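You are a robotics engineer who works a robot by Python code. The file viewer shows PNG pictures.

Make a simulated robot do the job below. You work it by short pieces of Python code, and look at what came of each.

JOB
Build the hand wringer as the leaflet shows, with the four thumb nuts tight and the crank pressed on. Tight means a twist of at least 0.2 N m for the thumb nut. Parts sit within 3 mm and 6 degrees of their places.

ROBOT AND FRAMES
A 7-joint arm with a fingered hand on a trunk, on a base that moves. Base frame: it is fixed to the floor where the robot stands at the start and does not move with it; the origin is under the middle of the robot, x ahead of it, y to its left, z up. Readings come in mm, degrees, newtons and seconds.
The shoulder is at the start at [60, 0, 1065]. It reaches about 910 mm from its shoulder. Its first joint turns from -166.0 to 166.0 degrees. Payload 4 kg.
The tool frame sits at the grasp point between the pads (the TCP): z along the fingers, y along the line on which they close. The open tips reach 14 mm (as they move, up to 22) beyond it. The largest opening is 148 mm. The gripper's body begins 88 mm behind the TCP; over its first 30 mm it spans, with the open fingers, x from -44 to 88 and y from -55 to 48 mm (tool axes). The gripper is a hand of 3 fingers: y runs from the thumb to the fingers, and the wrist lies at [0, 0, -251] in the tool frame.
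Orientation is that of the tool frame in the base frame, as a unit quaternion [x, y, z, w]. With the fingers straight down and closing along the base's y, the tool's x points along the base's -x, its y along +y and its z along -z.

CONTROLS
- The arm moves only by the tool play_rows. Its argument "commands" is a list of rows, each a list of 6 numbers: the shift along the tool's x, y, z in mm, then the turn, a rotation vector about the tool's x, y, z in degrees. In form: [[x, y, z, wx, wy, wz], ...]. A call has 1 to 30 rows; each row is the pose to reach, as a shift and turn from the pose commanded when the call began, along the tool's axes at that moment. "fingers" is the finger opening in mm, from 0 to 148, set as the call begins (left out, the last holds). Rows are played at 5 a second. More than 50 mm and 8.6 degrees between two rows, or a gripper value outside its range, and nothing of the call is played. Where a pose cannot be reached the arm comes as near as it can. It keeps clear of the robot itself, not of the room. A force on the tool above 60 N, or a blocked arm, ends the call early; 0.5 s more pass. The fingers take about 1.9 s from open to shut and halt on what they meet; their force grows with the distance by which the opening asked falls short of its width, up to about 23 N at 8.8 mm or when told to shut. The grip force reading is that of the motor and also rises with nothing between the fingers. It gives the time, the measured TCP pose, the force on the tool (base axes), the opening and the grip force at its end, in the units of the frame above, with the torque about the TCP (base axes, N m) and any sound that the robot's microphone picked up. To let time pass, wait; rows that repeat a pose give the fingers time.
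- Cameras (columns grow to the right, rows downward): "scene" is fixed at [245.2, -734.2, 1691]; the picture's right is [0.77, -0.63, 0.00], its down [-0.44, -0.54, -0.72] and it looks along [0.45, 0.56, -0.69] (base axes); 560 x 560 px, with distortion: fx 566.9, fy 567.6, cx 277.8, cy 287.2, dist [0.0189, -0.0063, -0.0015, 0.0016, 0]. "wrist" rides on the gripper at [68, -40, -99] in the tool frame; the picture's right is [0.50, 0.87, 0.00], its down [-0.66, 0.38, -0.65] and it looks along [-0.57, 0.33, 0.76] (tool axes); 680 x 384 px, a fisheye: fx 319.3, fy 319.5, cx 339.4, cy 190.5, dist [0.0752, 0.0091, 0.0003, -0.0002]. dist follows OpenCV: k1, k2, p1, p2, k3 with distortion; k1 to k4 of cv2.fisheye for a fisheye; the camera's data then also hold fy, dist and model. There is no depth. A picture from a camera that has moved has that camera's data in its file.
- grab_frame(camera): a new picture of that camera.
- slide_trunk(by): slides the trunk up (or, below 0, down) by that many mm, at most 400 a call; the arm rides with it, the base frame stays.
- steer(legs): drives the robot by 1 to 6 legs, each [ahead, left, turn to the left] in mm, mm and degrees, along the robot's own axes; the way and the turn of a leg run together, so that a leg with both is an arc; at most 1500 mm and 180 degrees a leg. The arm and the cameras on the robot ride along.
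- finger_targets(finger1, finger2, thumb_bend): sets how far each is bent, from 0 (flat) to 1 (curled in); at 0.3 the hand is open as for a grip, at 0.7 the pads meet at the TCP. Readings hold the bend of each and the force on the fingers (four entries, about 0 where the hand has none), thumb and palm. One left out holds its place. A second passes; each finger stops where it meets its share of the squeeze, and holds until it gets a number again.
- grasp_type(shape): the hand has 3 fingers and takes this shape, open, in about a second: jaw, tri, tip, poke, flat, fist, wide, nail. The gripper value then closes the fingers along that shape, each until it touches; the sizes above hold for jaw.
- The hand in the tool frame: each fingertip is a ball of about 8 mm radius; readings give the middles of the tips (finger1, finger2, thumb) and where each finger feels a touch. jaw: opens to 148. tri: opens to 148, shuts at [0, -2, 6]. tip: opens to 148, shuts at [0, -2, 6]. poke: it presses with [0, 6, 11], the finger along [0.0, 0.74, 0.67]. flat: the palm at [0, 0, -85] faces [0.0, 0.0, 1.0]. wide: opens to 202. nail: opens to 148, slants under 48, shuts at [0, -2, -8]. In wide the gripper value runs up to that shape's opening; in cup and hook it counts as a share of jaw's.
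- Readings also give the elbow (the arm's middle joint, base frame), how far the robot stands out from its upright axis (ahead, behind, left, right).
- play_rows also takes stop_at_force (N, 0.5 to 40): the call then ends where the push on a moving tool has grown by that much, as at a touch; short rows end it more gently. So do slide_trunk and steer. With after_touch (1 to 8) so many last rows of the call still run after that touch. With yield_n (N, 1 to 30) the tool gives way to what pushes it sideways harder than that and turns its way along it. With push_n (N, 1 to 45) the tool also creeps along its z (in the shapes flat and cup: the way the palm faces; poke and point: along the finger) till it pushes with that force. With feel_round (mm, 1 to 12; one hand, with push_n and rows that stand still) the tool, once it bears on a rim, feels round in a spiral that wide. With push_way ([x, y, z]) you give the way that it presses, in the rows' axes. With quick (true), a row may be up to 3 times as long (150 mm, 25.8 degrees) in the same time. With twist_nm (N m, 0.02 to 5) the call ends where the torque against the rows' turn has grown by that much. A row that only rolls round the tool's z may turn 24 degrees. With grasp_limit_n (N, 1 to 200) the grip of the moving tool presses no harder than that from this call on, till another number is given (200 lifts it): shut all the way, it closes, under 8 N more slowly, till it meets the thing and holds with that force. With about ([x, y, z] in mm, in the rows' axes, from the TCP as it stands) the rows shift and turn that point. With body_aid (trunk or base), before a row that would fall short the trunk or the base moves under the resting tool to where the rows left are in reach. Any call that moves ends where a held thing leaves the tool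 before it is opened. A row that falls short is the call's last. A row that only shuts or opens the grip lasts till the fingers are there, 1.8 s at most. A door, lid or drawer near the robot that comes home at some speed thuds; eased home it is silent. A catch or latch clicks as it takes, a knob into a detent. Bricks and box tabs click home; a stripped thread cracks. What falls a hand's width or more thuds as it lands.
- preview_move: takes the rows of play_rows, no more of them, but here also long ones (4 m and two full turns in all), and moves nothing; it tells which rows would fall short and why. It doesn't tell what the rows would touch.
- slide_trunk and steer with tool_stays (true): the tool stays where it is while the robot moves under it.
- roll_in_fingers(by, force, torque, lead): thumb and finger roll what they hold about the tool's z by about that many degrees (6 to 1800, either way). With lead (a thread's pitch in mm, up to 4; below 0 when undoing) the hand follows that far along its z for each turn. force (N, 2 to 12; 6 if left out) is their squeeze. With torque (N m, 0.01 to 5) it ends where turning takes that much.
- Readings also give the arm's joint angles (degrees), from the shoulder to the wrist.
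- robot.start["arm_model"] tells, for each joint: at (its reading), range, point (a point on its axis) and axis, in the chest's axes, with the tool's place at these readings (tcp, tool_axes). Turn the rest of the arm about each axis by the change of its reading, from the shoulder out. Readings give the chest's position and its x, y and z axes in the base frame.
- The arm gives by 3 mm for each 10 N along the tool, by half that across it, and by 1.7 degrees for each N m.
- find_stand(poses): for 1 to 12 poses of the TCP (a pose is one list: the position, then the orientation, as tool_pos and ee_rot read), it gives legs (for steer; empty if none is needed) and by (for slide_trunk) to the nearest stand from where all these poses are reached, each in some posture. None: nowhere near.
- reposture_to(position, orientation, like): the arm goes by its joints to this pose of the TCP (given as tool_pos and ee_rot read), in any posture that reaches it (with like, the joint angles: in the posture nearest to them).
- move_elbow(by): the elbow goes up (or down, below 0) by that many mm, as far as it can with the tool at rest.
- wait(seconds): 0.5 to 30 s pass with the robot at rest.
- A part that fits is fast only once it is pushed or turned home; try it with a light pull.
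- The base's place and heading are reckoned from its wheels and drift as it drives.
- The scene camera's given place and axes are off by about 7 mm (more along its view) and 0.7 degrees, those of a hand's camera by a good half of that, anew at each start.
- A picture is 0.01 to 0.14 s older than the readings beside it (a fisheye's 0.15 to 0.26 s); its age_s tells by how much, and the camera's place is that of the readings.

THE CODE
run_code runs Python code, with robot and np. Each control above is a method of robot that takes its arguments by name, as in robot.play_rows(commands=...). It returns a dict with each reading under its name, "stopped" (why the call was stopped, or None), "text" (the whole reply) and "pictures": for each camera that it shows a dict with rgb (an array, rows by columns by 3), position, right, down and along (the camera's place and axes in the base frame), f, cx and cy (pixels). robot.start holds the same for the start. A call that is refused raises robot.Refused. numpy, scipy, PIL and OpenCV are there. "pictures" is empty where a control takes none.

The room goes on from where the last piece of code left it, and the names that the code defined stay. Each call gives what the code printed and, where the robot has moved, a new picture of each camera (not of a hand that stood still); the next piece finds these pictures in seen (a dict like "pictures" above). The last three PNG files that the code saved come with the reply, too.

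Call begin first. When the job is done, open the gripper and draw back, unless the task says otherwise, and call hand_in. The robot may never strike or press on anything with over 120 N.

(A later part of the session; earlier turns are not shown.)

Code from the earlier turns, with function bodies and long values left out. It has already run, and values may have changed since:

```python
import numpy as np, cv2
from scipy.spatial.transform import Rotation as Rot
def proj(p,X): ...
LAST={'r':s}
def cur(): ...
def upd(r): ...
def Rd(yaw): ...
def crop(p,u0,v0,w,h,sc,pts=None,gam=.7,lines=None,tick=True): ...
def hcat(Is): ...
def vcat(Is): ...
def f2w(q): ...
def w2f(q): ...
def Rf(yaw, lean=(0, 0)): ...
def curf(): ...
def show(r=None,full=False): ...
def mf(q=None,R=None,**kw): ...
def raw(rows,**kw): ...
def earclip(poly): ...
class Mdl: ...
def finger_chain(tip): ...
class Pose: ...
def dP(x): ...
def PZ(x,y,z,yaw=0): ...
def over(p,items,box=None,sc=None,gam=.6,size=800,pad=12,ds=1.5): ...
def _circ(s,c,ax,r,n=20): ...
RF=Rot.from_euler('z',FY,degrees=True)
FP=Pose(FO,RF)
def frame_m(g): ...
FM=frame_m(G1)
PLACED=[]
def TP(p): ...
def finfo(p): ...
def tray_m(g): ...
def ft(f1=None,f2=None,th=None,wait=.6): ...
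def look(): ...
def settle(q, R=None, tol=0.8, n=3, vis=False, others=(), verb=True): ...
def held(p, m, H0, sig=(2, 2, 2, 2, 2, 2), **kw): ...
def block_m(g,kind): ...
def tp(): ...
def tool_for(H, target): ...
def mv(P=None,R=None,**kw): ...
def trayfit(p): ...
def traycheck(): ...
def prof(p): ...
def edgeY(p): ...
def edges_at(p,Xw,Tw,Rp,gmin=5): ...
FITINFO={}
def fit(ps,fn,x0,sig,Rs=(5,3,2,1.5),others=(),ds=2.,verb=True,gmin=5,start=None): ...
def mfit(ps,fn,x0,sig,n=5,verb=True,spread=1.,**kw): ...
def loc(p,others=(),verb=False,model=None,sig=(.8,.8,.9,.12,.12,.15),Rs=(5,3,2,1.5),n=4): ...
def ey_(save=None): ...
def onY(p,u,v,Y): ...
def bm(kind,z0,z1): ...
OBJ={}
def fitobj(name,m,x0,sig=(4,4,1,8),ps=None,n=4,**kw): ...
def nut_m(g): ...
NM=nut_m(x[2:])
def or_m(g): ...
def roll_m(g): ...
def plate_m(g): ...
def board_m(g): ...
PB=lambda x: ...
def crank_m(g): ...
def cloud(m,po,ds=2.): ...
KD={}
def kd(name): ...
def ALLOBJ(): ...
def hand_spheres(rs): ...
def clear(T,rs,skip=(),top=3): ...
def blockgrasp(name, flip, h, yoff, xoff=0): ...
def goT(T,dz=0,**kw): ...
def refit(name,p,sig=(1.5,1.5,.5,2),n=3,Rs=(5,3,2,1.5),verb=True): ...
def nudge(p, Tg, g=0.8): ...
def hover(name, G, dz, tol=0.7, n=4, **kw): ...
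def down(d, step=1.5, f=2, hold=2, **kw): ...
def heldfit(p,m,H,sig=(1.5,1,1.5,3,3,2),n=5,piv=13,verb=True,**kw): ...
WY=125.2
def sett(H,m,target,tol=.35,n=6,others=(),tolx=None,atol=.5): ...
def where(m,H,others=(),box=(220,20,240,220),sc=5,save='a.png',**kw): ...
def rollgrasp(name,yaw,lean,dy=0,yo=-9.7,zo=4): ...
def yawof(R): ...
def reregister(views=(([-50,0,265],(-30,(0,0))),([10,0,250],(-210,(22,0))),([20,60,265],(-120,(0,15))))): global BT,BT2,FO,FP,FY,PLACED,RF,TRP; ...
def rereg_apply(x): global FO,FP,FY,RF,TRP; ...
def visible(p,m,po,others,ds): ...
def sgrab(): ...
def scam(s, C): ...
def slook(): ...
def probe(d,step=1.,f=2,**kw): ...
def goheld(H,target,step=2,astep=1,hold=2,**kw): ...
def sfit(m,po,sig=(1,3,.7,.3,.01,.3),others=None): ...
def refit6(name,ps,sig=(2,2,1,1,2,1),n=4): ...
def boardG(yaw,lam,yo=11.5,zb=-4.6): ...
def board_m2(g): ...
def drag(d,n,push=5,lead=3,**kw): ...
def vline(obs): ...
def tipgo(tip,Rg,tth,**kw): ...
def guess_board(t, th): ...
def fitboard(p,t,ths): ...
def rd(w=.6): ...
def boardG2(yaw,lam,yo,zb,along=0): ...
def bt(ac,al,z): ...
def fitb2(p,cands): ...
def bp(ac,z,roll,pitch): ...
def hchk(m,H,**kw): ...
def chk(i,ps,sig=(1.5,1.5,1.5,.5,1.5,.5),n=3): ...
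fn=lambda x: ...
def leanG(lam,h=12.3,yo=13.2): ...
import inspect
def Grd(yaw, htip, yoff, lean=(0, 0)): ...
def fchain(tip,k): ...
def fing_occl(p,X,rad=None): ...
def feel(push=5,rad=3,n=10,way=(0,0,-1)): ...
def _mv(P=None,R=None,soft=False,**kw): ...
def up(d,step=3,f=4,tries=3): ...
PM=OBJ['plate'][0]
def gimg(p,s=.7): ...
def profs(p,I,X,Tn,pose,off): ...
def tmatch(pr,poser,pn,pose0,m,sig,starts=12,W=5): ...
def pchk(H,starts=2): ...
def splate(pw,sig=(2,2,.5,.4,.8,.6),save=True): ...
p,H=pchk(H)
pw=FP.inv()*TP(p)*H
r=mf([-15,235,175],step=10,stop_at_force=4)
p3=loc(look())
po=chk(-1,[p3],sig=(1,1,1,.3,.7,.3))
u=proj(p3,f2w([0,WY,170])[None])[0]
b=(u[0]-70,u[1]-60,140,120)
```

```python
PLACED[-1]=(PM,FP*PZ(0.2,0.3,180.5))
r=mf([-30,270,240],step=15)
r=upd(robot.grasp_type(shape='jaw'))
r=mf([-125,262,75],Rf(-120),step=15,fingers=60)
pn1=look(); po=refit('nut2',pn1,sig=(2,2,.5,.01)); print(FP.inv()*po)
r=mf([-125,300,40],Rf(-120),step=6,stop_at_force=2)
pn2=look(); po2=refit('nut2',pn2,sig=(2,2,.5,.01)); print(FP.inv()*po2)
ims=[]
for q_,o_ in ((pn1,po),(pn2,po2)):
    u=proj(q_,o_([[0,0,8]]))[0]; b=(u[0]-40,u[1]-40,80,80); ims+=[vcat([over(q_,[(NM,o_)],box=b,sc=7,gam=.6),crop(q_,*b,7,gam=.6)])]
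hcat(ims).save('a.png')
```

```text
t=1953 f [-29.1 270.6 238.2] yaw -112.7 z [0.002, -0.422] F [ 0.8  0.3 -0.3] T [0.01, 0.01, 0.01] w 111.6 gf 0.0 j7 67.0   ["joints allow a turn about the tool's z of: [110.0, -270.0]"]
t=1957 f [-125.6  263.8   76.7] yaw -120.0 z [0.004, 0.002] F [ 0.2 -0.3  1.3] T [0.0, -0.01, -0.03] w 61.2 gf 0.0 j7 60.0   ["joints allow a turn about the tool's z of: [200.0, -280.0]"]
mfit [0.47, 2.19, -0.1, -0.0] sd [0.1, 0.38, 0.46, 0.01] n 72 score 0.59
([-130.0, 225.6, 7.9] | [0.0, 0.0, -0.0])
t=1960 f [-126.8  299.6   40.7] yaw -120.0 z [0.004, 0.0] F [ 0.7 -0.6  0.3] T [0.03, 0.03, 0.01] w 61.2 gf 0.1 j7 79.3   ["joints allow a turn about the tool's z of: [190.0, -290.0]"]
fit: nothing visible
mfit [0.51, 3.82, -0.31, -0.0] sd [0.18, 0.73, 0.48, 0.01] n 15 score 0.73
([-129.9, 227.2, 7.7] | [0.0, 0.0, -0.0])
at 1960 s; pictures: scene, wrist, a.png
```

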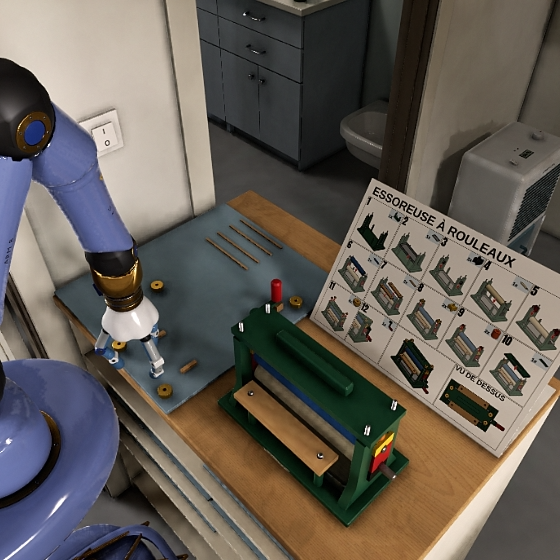

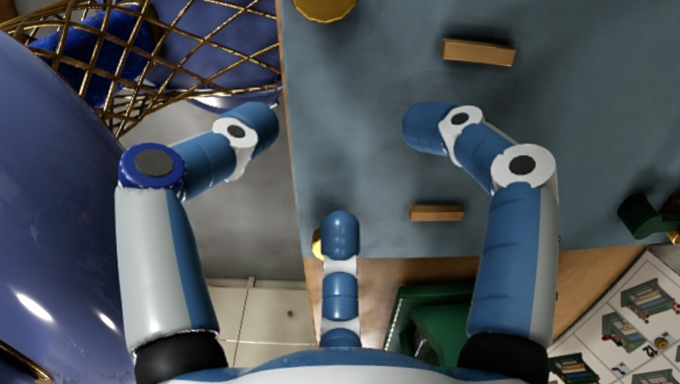

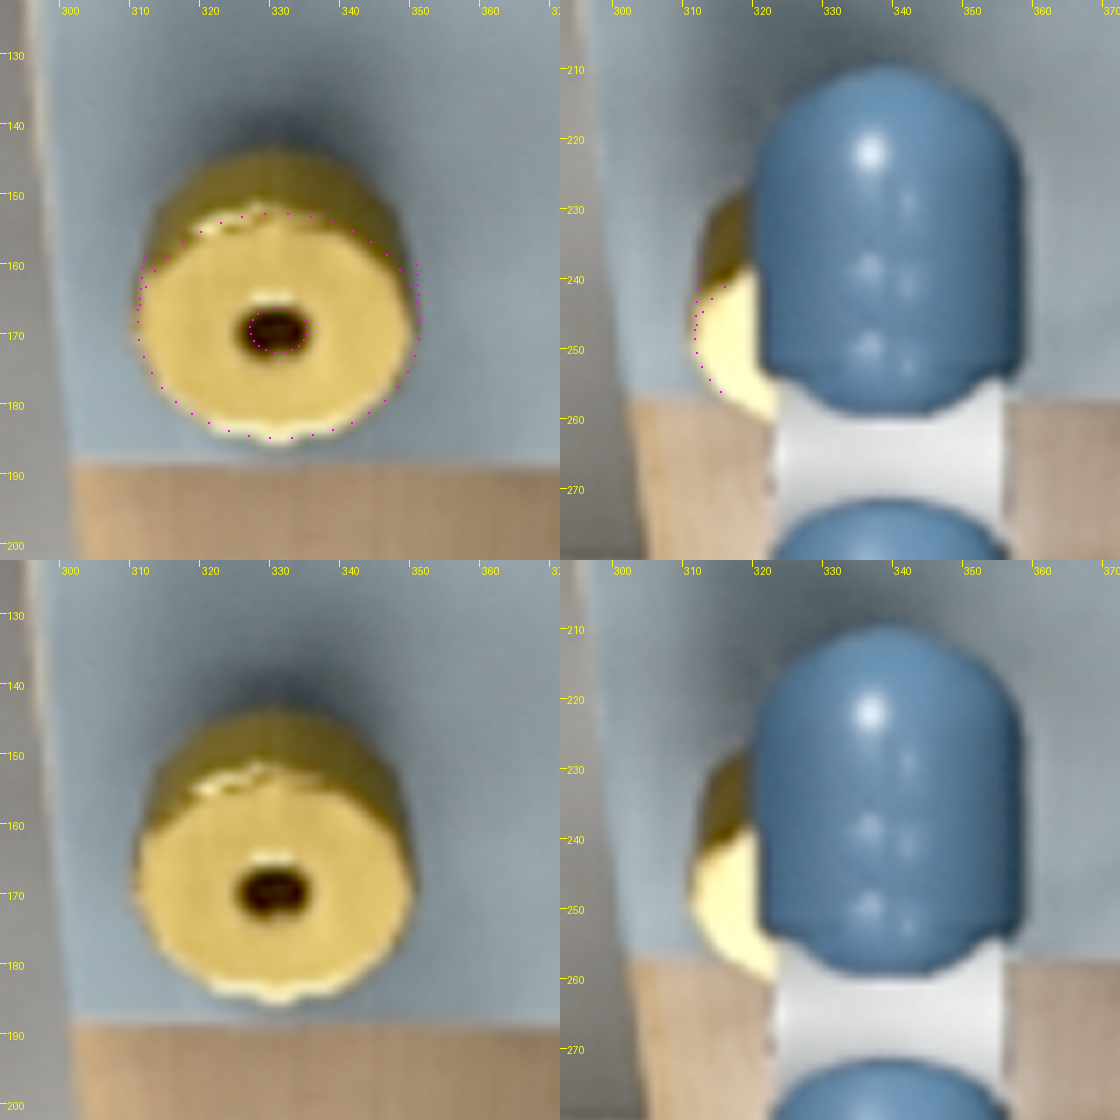

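```python
OBJ['nut2']=(NM,po)
r=mf([-125,290,70],step=8)
G=Pose([0,0,11.3+6],Rd(-60))
T=po*G; print(clear(T,(27,27,27),skip=('nut2',)))
r=mv(T.P+[0,0,35],T.R,step=10,fingers=40)
p,po,e=hover('nut2',G,20,sig=(2,2,.5,.01),tol=.5); OBJ['nut2']=(NM,po)
def nut_m(g):
    r_,h,w,hr=g; m=Mdl(); m.cyl((0,0,h-w),(0,0,h),r_); m.circ((0,0,h),2,hr); return m
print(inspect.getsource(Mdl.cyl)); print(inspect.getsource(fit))
u=proj(p,po([[0,0,8]]))[0]; b=(u[0]-45,u[1]-45,90,90)
hcat([over(p,[(nut_m([12.8,15.7,9.7,3]),po)],box=b,sc=8,gam=.6,ds=1),crop(p,*b,8,gam=.6)]).save('a.png')
```

```text
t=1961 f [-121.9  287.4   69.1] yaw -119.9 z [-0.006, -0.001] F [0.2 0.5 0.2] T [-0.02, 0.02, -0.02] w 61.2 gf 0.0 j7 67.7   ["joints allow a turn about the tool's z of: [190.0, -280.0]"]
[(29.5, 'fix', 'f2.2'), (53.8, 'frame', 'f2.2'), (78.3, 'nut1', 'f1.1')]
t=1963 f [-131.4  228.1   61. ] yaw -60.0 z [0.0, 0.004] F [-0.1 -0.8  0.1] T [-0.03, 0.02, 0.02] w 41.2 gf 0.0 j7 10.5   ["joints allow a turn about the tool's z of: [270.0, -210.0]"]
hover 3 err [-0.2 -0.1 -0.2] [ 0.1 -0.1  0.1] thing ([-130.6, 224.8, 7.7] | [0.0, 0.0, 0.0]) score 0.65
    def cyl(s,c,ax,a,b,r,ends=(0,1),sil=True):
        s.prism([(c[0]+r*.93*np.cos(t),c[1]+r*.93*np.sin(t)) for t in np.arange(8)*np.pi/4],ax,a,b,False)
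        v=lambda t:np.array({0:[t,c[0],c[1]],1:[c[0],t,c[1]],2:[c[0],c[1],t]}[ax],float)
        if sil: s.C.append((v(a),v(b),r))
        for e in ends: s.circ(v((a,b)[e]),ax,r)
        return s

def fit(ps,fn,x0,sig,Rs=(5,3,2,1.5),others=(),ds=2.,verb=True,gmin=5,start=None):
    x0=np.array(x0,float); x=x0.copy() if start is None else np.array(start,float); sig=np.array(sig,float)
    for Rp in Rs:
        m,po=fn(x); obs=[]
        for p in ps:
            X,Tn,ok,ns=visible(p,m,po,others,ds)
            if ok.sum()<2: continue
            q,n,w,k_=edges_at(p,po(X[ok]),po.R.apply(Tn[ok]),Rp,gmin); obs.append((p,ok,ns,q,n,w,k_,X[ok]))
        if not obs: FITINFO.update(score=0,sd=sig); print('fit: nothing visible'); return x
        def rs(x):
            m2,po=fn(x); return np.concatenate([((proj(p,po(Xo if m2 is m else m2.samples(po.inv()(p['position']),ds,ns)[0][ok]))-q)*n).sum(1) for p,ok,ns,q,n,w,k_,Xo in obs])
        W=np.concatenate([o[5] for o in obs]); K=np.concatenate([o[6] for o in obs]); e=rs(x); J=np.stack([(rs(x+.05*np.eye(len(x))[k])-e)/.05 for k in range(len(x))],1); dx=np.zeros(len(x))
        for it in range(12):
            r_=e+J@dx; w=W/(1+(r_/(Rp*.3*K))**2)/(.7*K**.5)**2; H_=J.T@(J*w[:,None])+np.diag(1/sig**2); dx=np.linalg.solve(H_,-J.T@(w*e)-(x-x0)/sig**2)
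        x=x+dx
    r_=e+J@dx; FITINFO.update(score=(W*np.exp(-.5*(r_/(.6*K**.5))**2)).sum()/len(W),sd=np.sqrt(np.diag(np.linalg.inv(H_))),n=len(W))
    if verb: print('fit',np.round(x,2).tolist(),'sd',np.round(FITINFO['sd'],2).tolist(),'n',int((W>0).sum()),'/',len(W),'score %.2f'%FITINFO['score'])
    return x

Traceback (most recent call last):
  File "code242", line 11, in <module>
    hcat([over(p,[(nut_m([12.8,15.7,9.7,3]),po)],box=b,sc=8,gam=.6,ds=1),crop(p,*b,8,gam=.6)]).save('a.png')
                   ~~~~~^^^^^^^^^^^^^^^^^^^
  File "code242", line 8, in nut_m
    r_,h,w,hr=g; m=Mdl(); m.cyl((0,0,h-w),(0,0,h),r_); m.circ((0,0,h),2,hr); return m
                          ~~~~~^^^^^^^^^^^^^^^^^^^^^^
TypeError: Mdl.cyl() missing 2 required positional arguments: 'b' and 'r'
at 1969 s; pictures: scene, wrist
```

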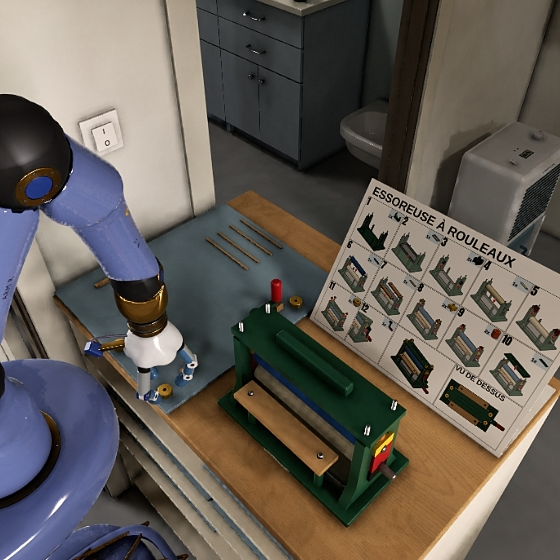

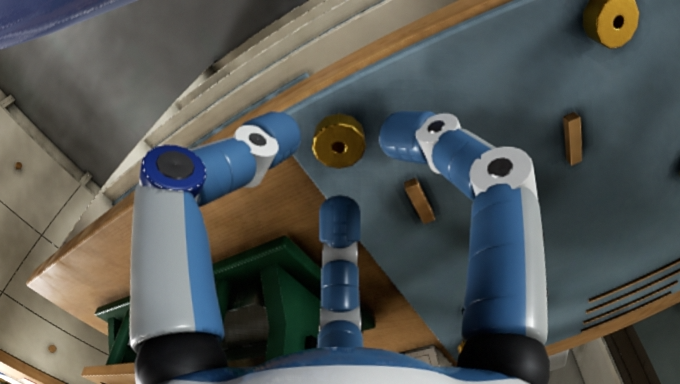

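```python
def nut_m(g):
    r_,h,w,hr=g; m=Mdl(); m.cyl((0,0),2,h-w,h,r_); m.circ((0,0,h),2,hr); return m
po1=refit('nut2',pn1,sig=(2,2,.01,.01),verb=False)
g0=np.array([12.6,15.7,9.7,3.])
for q_,o_ in ((p,po),(pn1,po1)):
    x=mfit([q_],lambda x:(nut_m(g0+[x[0],0,x[1],x[2]]),o_*PZ(x[3],x[4],0)),np.zeros(5),(.5,2,.5,.7,.7),n=5,ds=1,gmin=3,Rs=(3,2,1.5))
NM2=nut_m([12.6,15.7,9.7,3.])
ims=[]
for q_,o_ in ((p,po),(pn1,po1)):
    u=proj(q_,o_([[0,0,8]]))[0]; b=(u[0]-40,u[1]-40,80,80); ims+=[vcat([over(q_,[(NM2,o_)],box=b,sc=7,gam=.6,ds=1),crop(q_,*b,7,gam=.6)])]
hcat(ims).save('a.png')
```

```text
mfit [0.19, -0.17, 0.09, 0.08, -0.08] sd [0.04, 0.26, 0.12, 0.07, 0.06] n 167 score 0.73
mfit [-0.25, 1.72, 0.22, -0.45, -0.55] sd [0.06, 0.31, 0.12, 0.07, 0.1] n 138 score 0.76
at 1969 s; pictures: a.png
```

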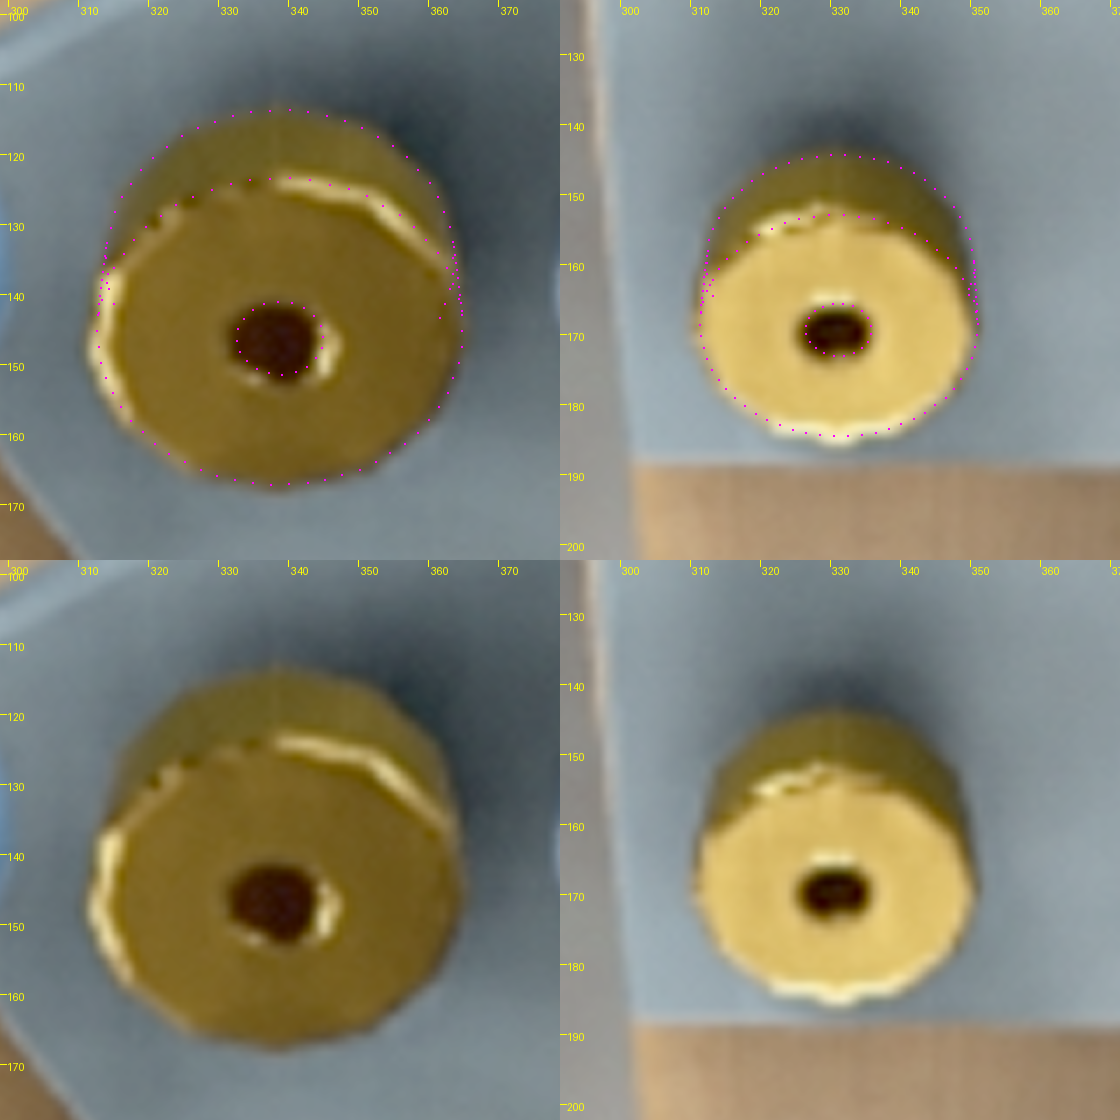

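```python
NM=nut_m([12.75,15.7,10.2,3.1])
for k in OBJ:
    if k.startswith('nut'): OBJ[k]=(NM,OBJ[k][1])
r=down(20.3,step=1.2,f=1.5)
p=look(); po=refit('nut2',p,sig=(1.5,1.5,1,.01)); Hh=TP(p).inv()*po; print('in tool',Hh)
r=raw([[0]*6]*6,fingers=0,grasp_limit_n=12); show()
r=rd(.6)
p=look(); H=heldfit(p,NM,Pose([0,0,Hh.P[2]],Rot.from_euler('y',180,degrees=True)),sig=(1.5,1.5,1,3,3,.01),piv=11,verb=False); print(H,FITINFO['score'], np.round(H.inv()(np.array(LAST['r']['fingertips'])),1))
over(p,[(NM,TP(p)*H)],box=(280,110,120,120),sc=7,gam=.5,ds=1).save('a.png')
```

```text
t=1974 f [-130.7  223.1   24.5] yaw -59.8 z [-0.001, 0.003] F [ 0.1 -1.4  0.4] T [0.01, 0.01, 0.0] w 41.2 gf 0.0 j7 21.9   ['mean force: [0.17, -0.01, -0.66]', "joints allow a turn about the tool's z of: [0.0, 0.0]"]
mfit [0.27, -0.55, 0.02, -0.0] sd [0.27, 0.16, 0.41, 0.01] n 96 score 0.70
in tool ([0.3, -0.0, 17.5] | [179.85, 0.05, 120.14])
t=1976 f [-130.6  223.    24.4] yaw -59.8 z [-0.001, 0.003] F [-0.6 -0.5  0. ] T [-0.03, -0.05, -0.03] w 23.7 gf 12.2 j7 21.9   ['mean force: [-0.06, 0.19, 0.02]', 'touch: [[12.7, 5.4, 4.9], [-10.5, 7.2, 4.4], [0.0, -13.8, 5.0]]', "joints allow a turn about the tool's z of: [0.0, 0.0]"]
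tip [-146.6  214.1   19.9] [0.3, -18.3, 4.5] ['mean force: [-0.29, -0.27, 0.03]'] [9.3, 9.9, 0.0, 0.0, 9.9, 0.0] [[12.0, 5.7, 5.4], [-9.6, 6.7, 4.4], [0.1, -14.2, 4.5]]
([0.0, -0.3, 17.3] | [-179.07, 2.43, -179.98]) 0.7609095323642193 [[-15.8   9.8  12.9]
 [ 15.4   9.5  11.3]
 [  0.3 -17.8  13.1]]
at 1976 s; pictures: scene, wrist, a.png
```

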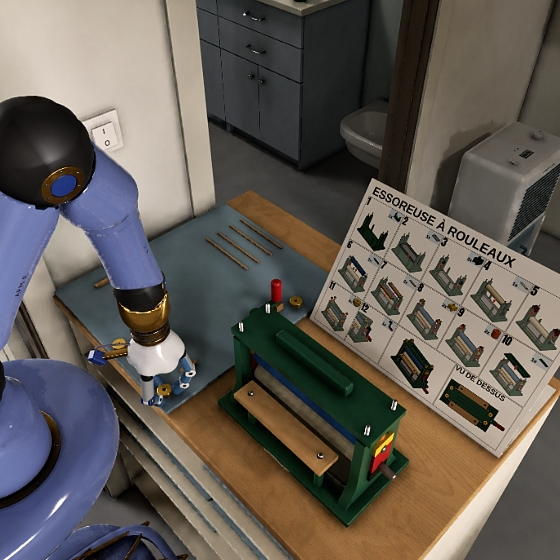

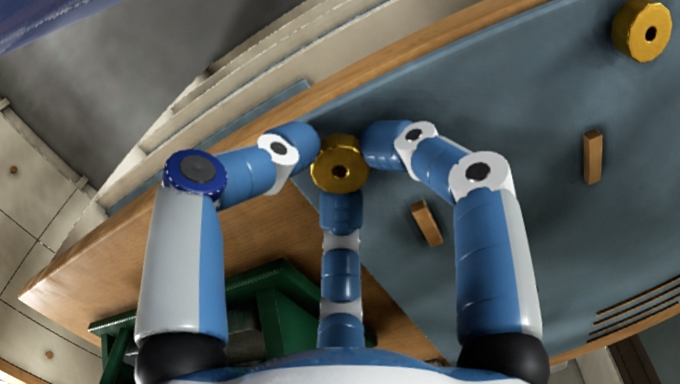

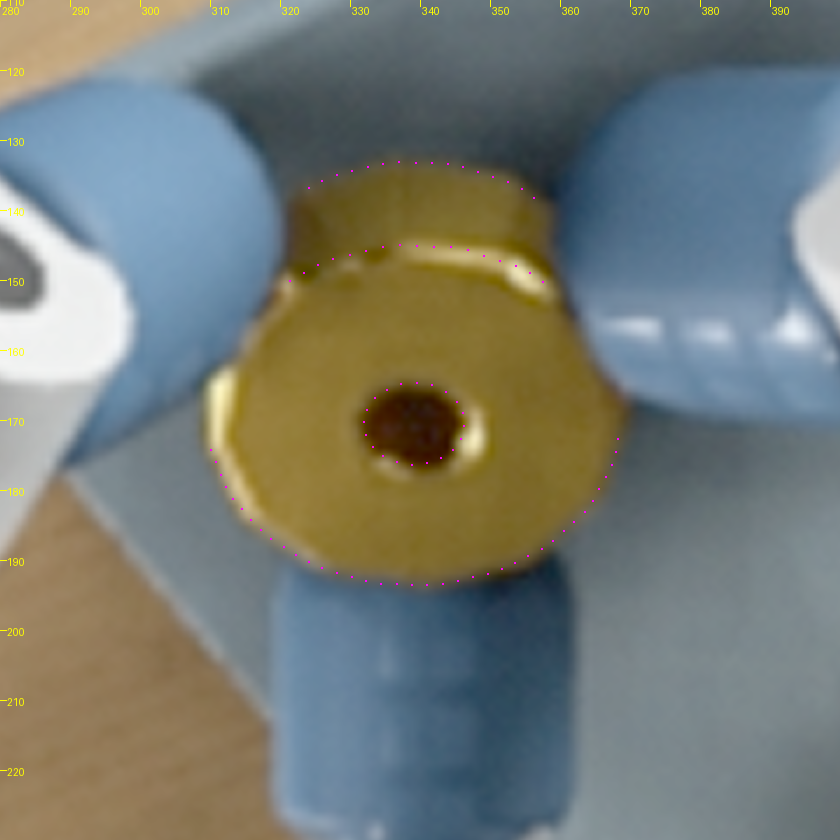

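```python
r=raw([[0]*6]*3,fingers=30); print(LAST['r']['fingertips'])
r=down(2.0,step=.4,f=1.5)
r=raw([[0]*6]*5,fingers=0,grasp_limit_n=12); show()
r=rd(.5)
r=up(30,step=2)
p=look(); H=heldfit(p,NM,Pose([0,0,16],Rot.from_euler('y',180,degrees=True)),sig=(1,1,1,3,3,.01),piv=11,verb=False); print(H,FITINFO['score'], np.round(H.inv()(np.array(LAST['r']['fingertips'])),1))
over(p,[(NM,TP(p)*H)],box=(280,110,120,120),sc=7,gam=.5,ds=1).save('a.png')
```

```text
[[18.7, 10.0, 6.3], [-16.7, 9.6, 6.5], [-0.7, -21.7, 5.4]]
t=1980 f [-130.2  224.1   23. ] yaw -59.8 z [-0.001, 0.003] F [-0.8  0.2  0. ] T [-0.03, 0.0, -0.04] w 31.0 gf 0.0 j7 22.7   ['mean force: [-0.24, -0.23, -0.03]', "joints allow a turn about the tool's z of: [0.0, 0.0]"]
t=1981 f [-130.5  223.5   22.6] yaw -59.8 z [-0.001, 0.003] F [ 0.4  0.4 -0.2] T [0.02, 0.0, 0.01] w 24.8 gf 11.6 j7 23.0   ['mean force: [0.29, -0.13, 0.08]', 'touch: [[10.7, 5.3, 4.8], [-10.1, 6.8, 5.6], [-0.6, -13.8, 4.6]]', "joints allow a turn about the tool's z of: [0.0, 0.0]"]
tip [-146.9  214.2   17. ] [0.2, -18.9, 5.6] ['mean force: [-0.14, -0.1, -0.24]'] [9.6, 9.5, 0.0, 0.0, 9.4, 0.0] [[11.1, 5.7, 4.8], [-10.0, 7.2, 5.7], [-0.8, -13.9, 5.2]]
t=1985 f [-131.5  223.6   53.5] yaw -59.8 z [-0.001, 0.003] F [ 0.4 -0.7 -0.9] T [0.02, 0.01, -0.02] w 24.5 gf 12.5 j7 11.5   ['mean force: [0.03, -0.28, -0.81]', 'touch: [[11.2, 5.9, 5.3], [-10.8, 6.9, 5.3], [-0.7, -14.0, 4.8]]', "joints allow a turn about the tool's z of: [0.0, 0.0]"]
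([0.6, -0.4, 15.1] | [-179.42, -2.06, 179.99]) 0.8208254620469456 [[-15.1   8.4   9.3]
 [ 14.7   9.6  10.4]
 [  0.1 -18.4   9.7]]
at 1985 s; pictures: scene, wrist, a.png
```

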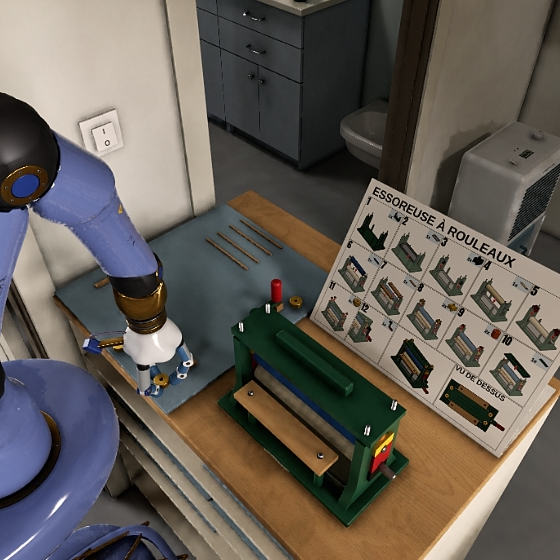

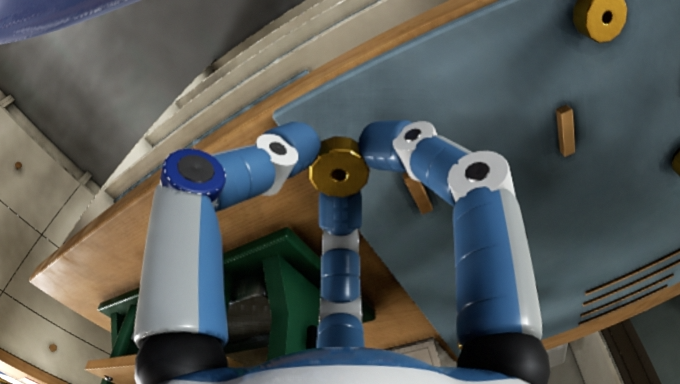

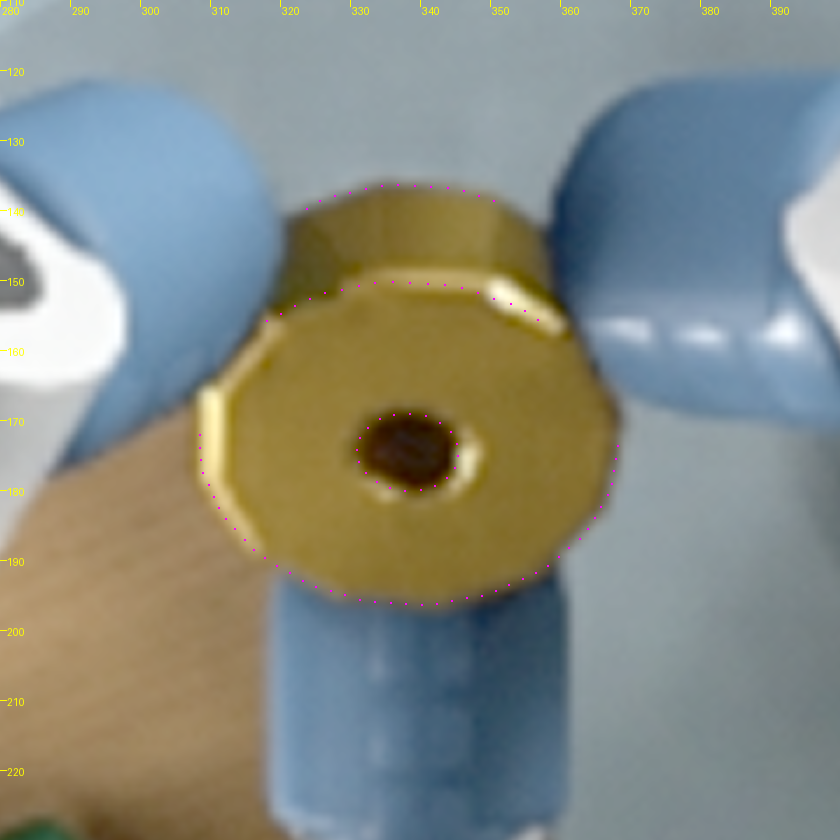

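```python
H=Pose([.3,-.3,15.3],Rot.from_euler('y',180,degrees=True)); del OBJ['nut2']; KD.clear()
STUD={'NL':(-28,WY),'FL':(28,WY),'NR':(-28,-WY),'FR':(28,-WY)}
r=mf([-100,235,150],step=15)
r=mf([-70,200,260],Rf(0),step=15)
r=mf([-28,WY,255],Rf(45),step=15)
r=mf([-28,WY,235],step=4)
print(LAST['r']['joint angles'],w2f(LAST['r']['elbow']))
p=look()
def stud_m(r_=3.1,h=18.3):
    m=Mdl(); m.cyl((0,0),2,1,h-1,r_,ends=()); m.circ((0,0,h),2,r_-.8); return m
SM=stud_m()
pl=loc(p,[(NM,TP(p)*H)]); print(np.round(pl['corr'],1),FITINFO['n'],FITINFO['score'])
over(pl,[(SM,FP*PZ(-28,WY,180.5)),(NM,TP(pl)*H),PLACED[-1]],box=(280,60,120,140),sc=7,gam=.5,ds=1).save('a.png')
```

```text
t=1988 f [-102.5  235.8  148.8] yaw -59.8 z [0.008, -0.003] F [-0.2  0.1 -1. ] T [0.03, 0.01, 0.01] w 24.5 gf 12.0 j7 -11.4   ['touch: [[10.9, 4.5, 5.0], [-9.7, 7.0, 4.5], [-1.7, -14.3, 4.9]]', "joints allow a turn about the tool's z of: [190.0, -210.0]"]
t=1990 f [-67.4 199.1 261. ] yaw -0.0 z [0.0, 0.004] F [-0.7  0.1 -1.1] T [0.0, -0.02, 0.01] w 24.5 gf 11.9 j7 -60.6   ['touch: [[11.0, 5.0, 4.6], [-11.3, 6.4, 5.1], [-1.0, -14.5, 5.0]]', "joints allow a turn about the tool's z of: [260.0, -140.0]"]
t=1992 f [-27.3 126.6 255.5] yaw 45.0 z [-0.004, -0.008] F [-0.2  0.2  0.1] T [-0.02, -0.03, 0.03] w 24.5 gf 12.3 j7 -105.1   ['touch: [[11.9, 4.6, 4.8], [-11.1, 6.3, 4.0], [-1.1, -13.7, 5.3]]', "joints allow a turn about the tool's z of: [320.0, -80.0]"]
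t=1994 f [-28.8 125.4 234.2] yaw 45.0 z [-0.001, -0.009] F [-0.8  0.4  0. ] T [0.01, 0.02, 0.01] w 24.3 gf 13.1 j7 -104.3   ['touch: [[12.1, 4.6, 5.9], [-10.2, 5.7, 4.8], [-0.2, -13.5, 4.4]]', "joints allow a turn about the tool's z of: [320.0, -80.0]"]
[78.5, 48.4, 98.5, 112.9, -48.8, 81.3, -104.3] [-319.6  -13.2  513. ]
[ 0.3  0.8 -0.1 -0.  -0.1 -0. ] 161 0.5639711772657927
at 1994 s; pictures: scene, wrist, a.png
```

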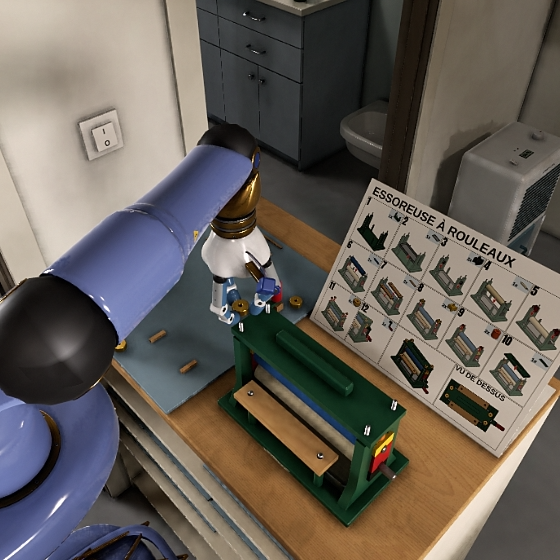

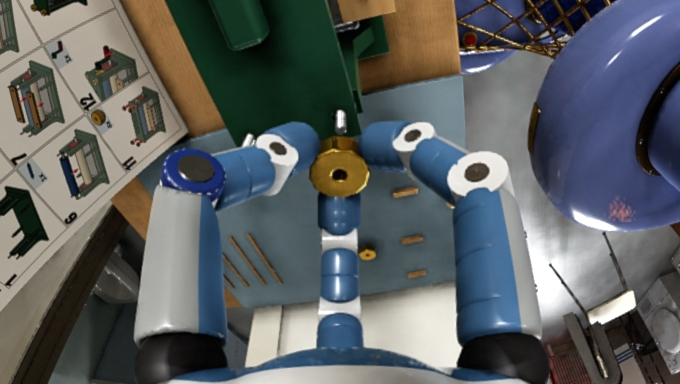

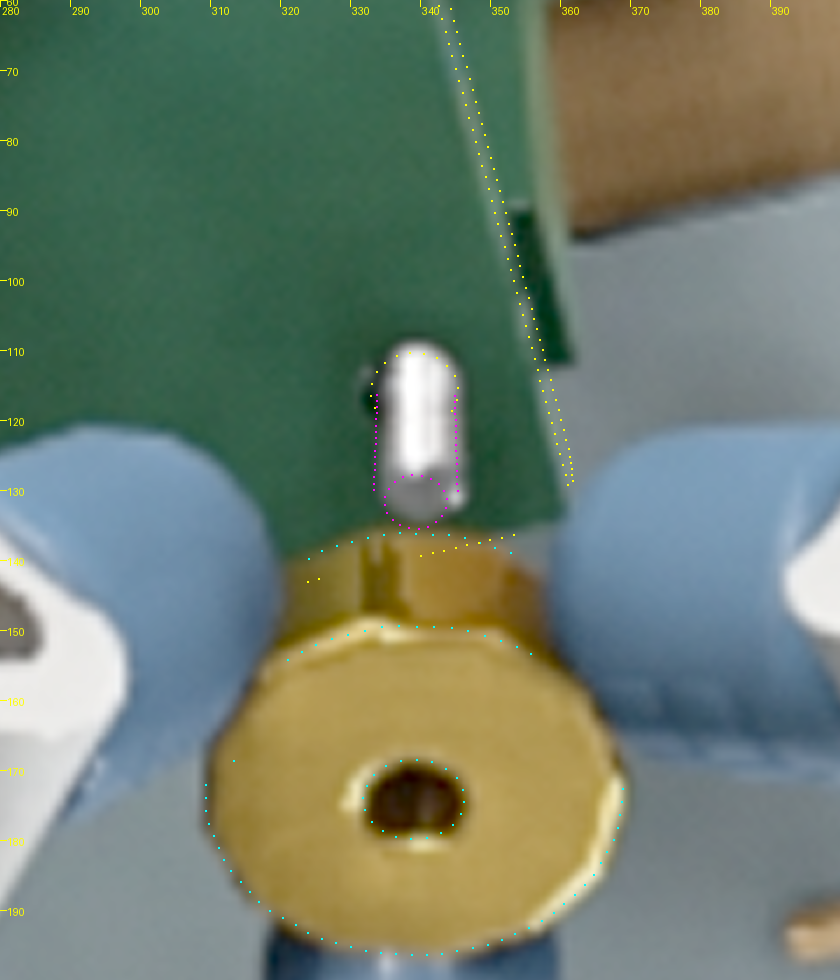

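```python
def roll(a,step=22,hold=1,lead=0,**kw):
    n=int(np.ceil(abs(a)/step)); rows=[[0,0,lead*a/360*(k+1)/n,0,0,a*(k+1)/n] for k in range(n)]
    return raw(rows+[rows[-1]]*hold,**kw)
views=[look()]
for k in range(3):
    r=roll(85,hold=2); views.append(look()); print(curf(),round(yawof(cur()[1]),1),r['joint angles'])
ims=[]
for q_ in views:
    T=TP(q_); st=FP*PZ(-28,WY,180.5)
    x=mfit([q_],lambda x:(SM,st*PZ(*x,0)),np.zeros(3),(1.5,1.5,.05),n=5,ds=.8,gmin=3,Rs=(3,2,1.5),others=[(NM,T*H)],verb=False)
    print(np.round(x,2),'%.2f'%FITINFO['score'],'in tool',T.inv()((st*PZ(*x,0))([[0,0,18.3]])),'offset frame',RF.inv().apply((st*PZ(*x,0))([[0,0,18.3]])[0]-T([[0,0,15]])[0]))
    ims.append(over(q_,[(SM,st*PZ(*x,0)),(NM,T*H)],box=(315,95,50,60),sc=8,gam=.6,ds=.8))
hcat(ims).save('a.png')
```

```text
[-29.2 125.3 233.9] -40.0 [79.5, 27.6, 84.3, 112.7, -29.9, 67.5, -36.9]
[-29.2 123.4 233.5] -125.0 [67.1, 13.6, 62.3, 112.8, -13.9, 61.8, 32.6]
[-29.1 123.6 233.9] -209.9 [57.0, 10.2, 49.7, 112.8, -9.2, 61.0, 113.1]
[-0.6 -0.1 -0. ] 0.56 in tool [[-0.2  0.6 35.5]] offset frame [ -0.3   0.4 -20.5]
[-0.9  0.1  0. ] 0.75 in tool [[-0.3 -0.3 35.5]] offset frame [ -0.   -0.4 -20.5]
[ 1.1  0.6 -0. ] 0.49 in tool [[ 2.7  0.8 34.6]] offset frame [  2.1   1.7 -19.6]
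[ 4.1 -0.7 -0. ] 0.64 in tool [[ 3.8 -2.5 35.2]] offset frame [  4.5   0.2 -20.2]
at 1998 s; pictures: scene, wrist, a.png
```

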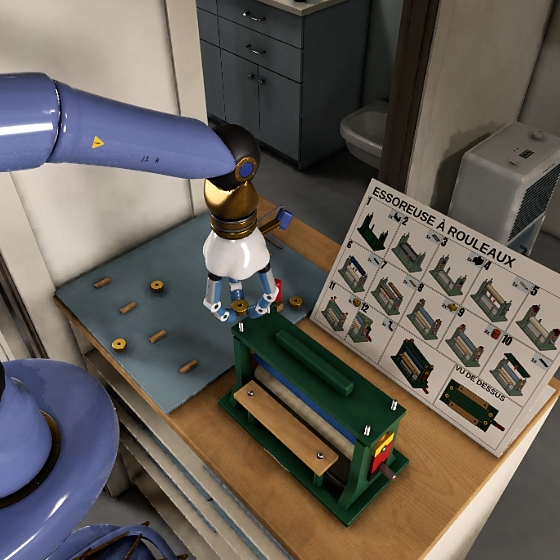

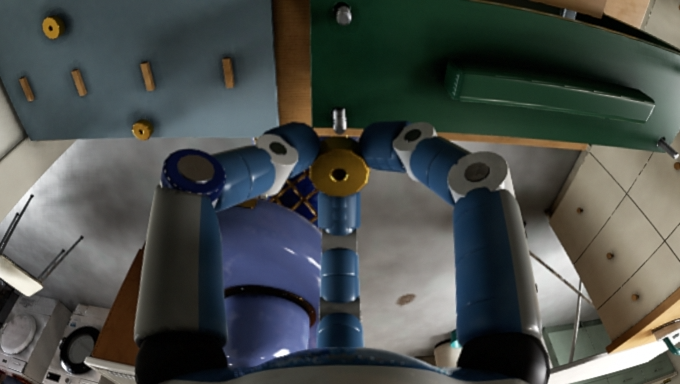

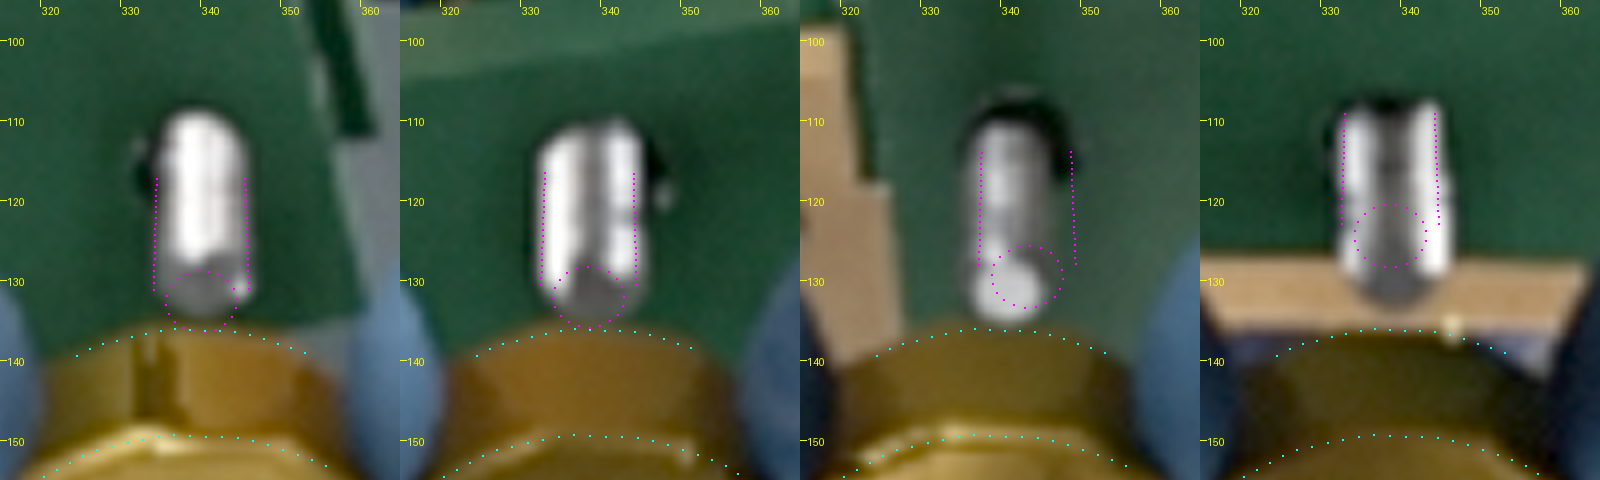

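```python
r=roll(-275,hold=2); show()
p=look(); crop(p,315,95,50,60,8,gam=.6).save('a.png')
r=down(14,step=1.2,f=1.5)
if not r['stopped']: r=down(12,step=.5,f=1.5)
r=rd(.6)
p2=look(); hcat([crop(p,300,95,80,110,8,gam=.6),crop(p2,300,95,80,110,8,gam=.6)]).save('a.png')
s=slook(); crop(s,215,295,60,50,14,gam=.6).save('b.png')
```

```text
t=2001 f [-29.  123.3 233.5] yaw 64.8 z [-0.002, -0.001] F [ 0.3 -0.2  0.4] T [-0.01, -0.06, 0.01] w 24.4 gf 12.0 j7 -122.0   ['mean force: [0.21, 0.26, -0.26]', 'touch: [[11.4, 5.8, 4.9], [-9.6, 6.9, 5.0], [-0.2, -14.4, 5.0]]', "joints allow a turn about the tool's z of: [340.0, -60.0]"]
t=2004 f [-29.6 124.8 221.1] yaw 65.2 z [-0.003, 0.001] F [-0.   0.7 -0.8] T [-0.02, -0.02, 0.0] w 24.4 gf 11.6 j7 -121.5   ['mean force: [0.02, -0.44, -0.61]', 'touch: [[11.2, 4.9, 4.9], [-9.9, 5.9, 5.0], [0.0, -13.9, 4.9]]', "joints allow a turn about the tool's z of: [340.0, -60.0]"]
t=2009 f [-29.1 125.1 211.5] yaw 65.2 z [-0.003, 0.001] F [-0.2 -0.2 -1.6] T [0.01, -0.02, -0.03] w 23.5 gf 11.9 j7 -121.2 | stop: stopped in row 20: the force on the tool changed by as much as was asked; the commanded pose now lies on the row's line, as far along as the tool got ['touch: [[11.3, 5.6, 5.2], [-10.0, 5.5, 4.7], [0.0, -13.0, 5.4]]', "joints allow a turn about the tool's z of: [340.0, -60.0]", "stopped in row 20: the force on the tool changed by as much as was asked; the commanded pose now lies on the row's line, as far along as the tool got"]
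tip [-12.1 117.  205.8] [0.2, -18.9, 5.6] ['mean force: [0.22, 0.89, -0.59]'] [9.5, 10.0, 0.1, 0.0, 9.5, 0.1] [[10.9, 5.8, 4.8], [-9.6, 6.3, 5.3], [0.1, -12.9, 5.1]]
at 2009 s; pictures: scene, wrist, a.png, b.png
```

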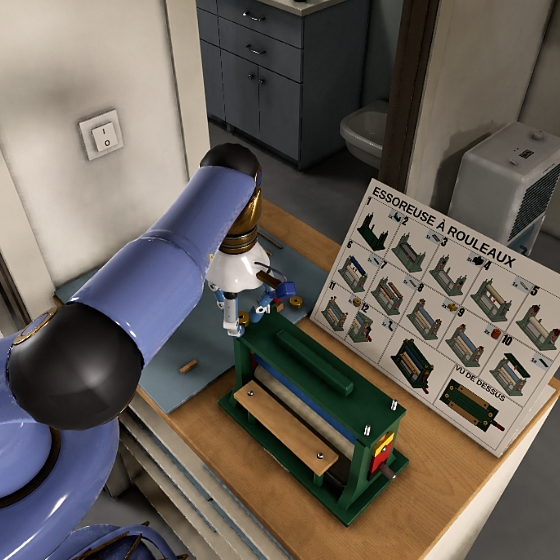

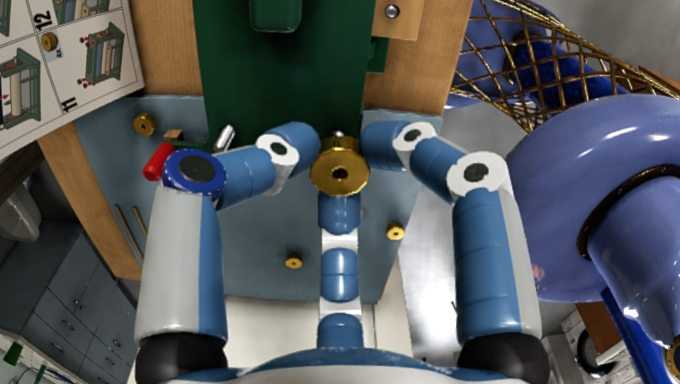

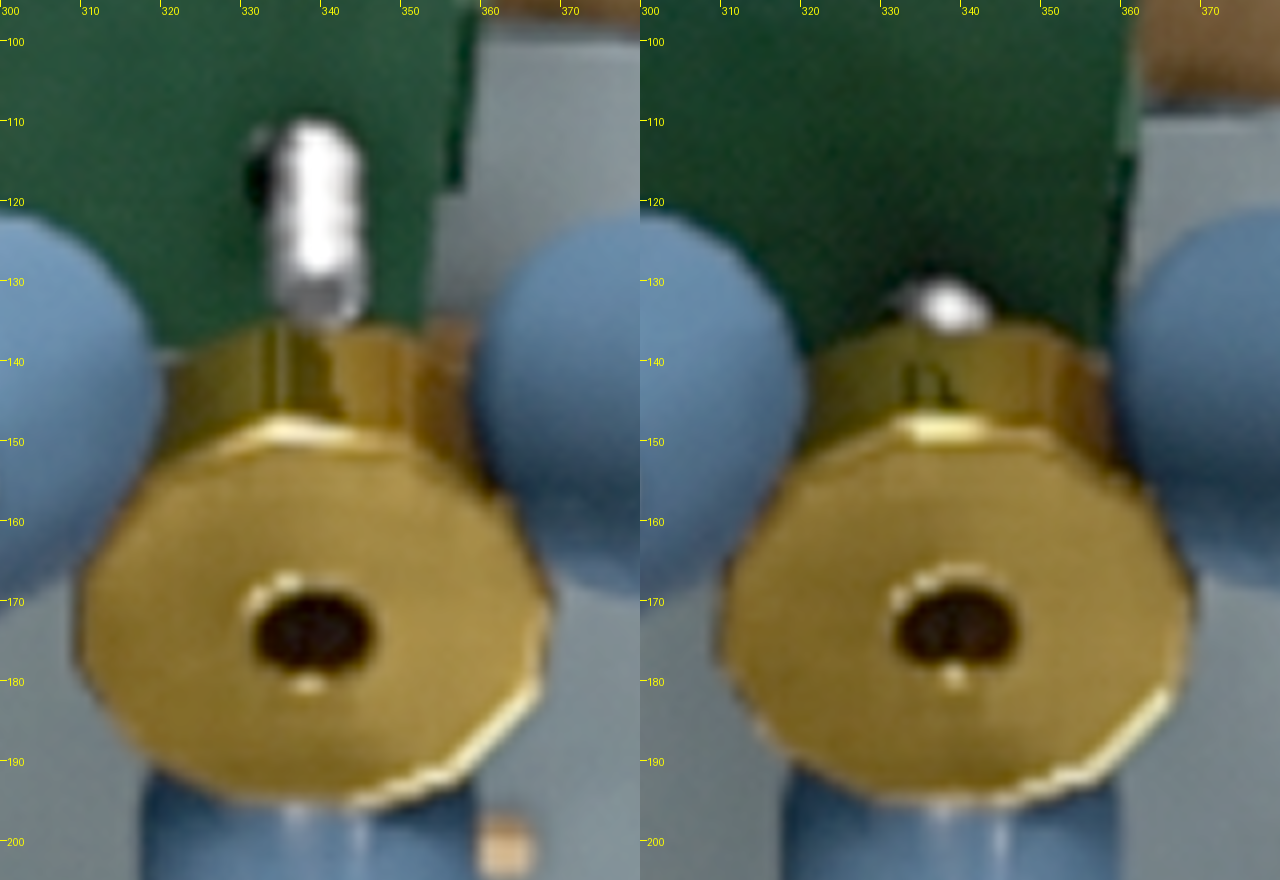

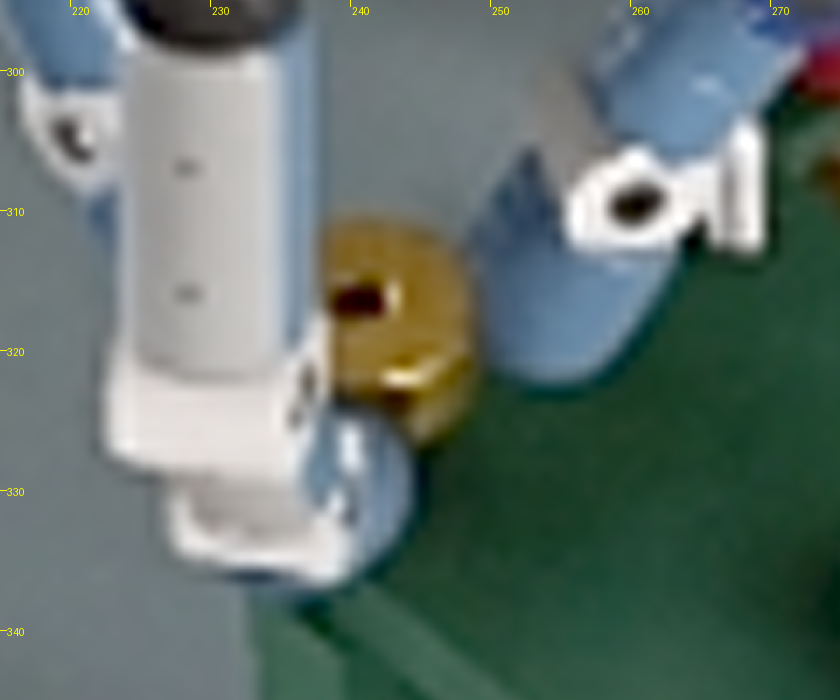

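```python
def info(r=None):
    r=r or LAST['r']; ex=[l for l in r['text'].split('\n') if any(k in l for k in ('sound','mean','stopped','went','heard','out of reach','turned','rolled'))]
    print('t=%.0f'%r['clock'],curf(),'yaw %.0f'%yawof(cur()[1]),'j7 %.0f'%r['joint angles'][6],'F',r['contact_force'],'T',r['wrist_torque'],'w',r['grip_width'],r['finger forces'],ex)
r=roll(100,step=10,hold=2,push_n=3,twist_nm=.15); info(r)
if not r['stopped']:
    r=roll(200,step=12,hold=2,push_n=3,twist_nm=.15); info(r)
p=look(); crop(p,300,95,80,110,8,gam=.6).save('a.png')
```

```text
t=2012 [-28.4 124.7 201.5] yaw -35 j7 -40 F [2.6, 1.9, 1.1] T [0.01, 0.0, 0.06] w 23.7 [11.2, 10.6, 0.0, 0.0, 8.9, 0.0] ['mean force: [2.09, 1.6, -0.14]']
t=2016 [-28.7 125.  197.1] yaw -235 j7 137 F [0.3, 0.5, 2.7] T [0.01, 0.0, 0.04] w 23.6 [10.7, 10.6, 0.0, 0.0, 10.9, 0.0] ['mean force: [0.07, 0.05, 2.48]']
at 2016 s; pictures: scene, wrist, a.png
```

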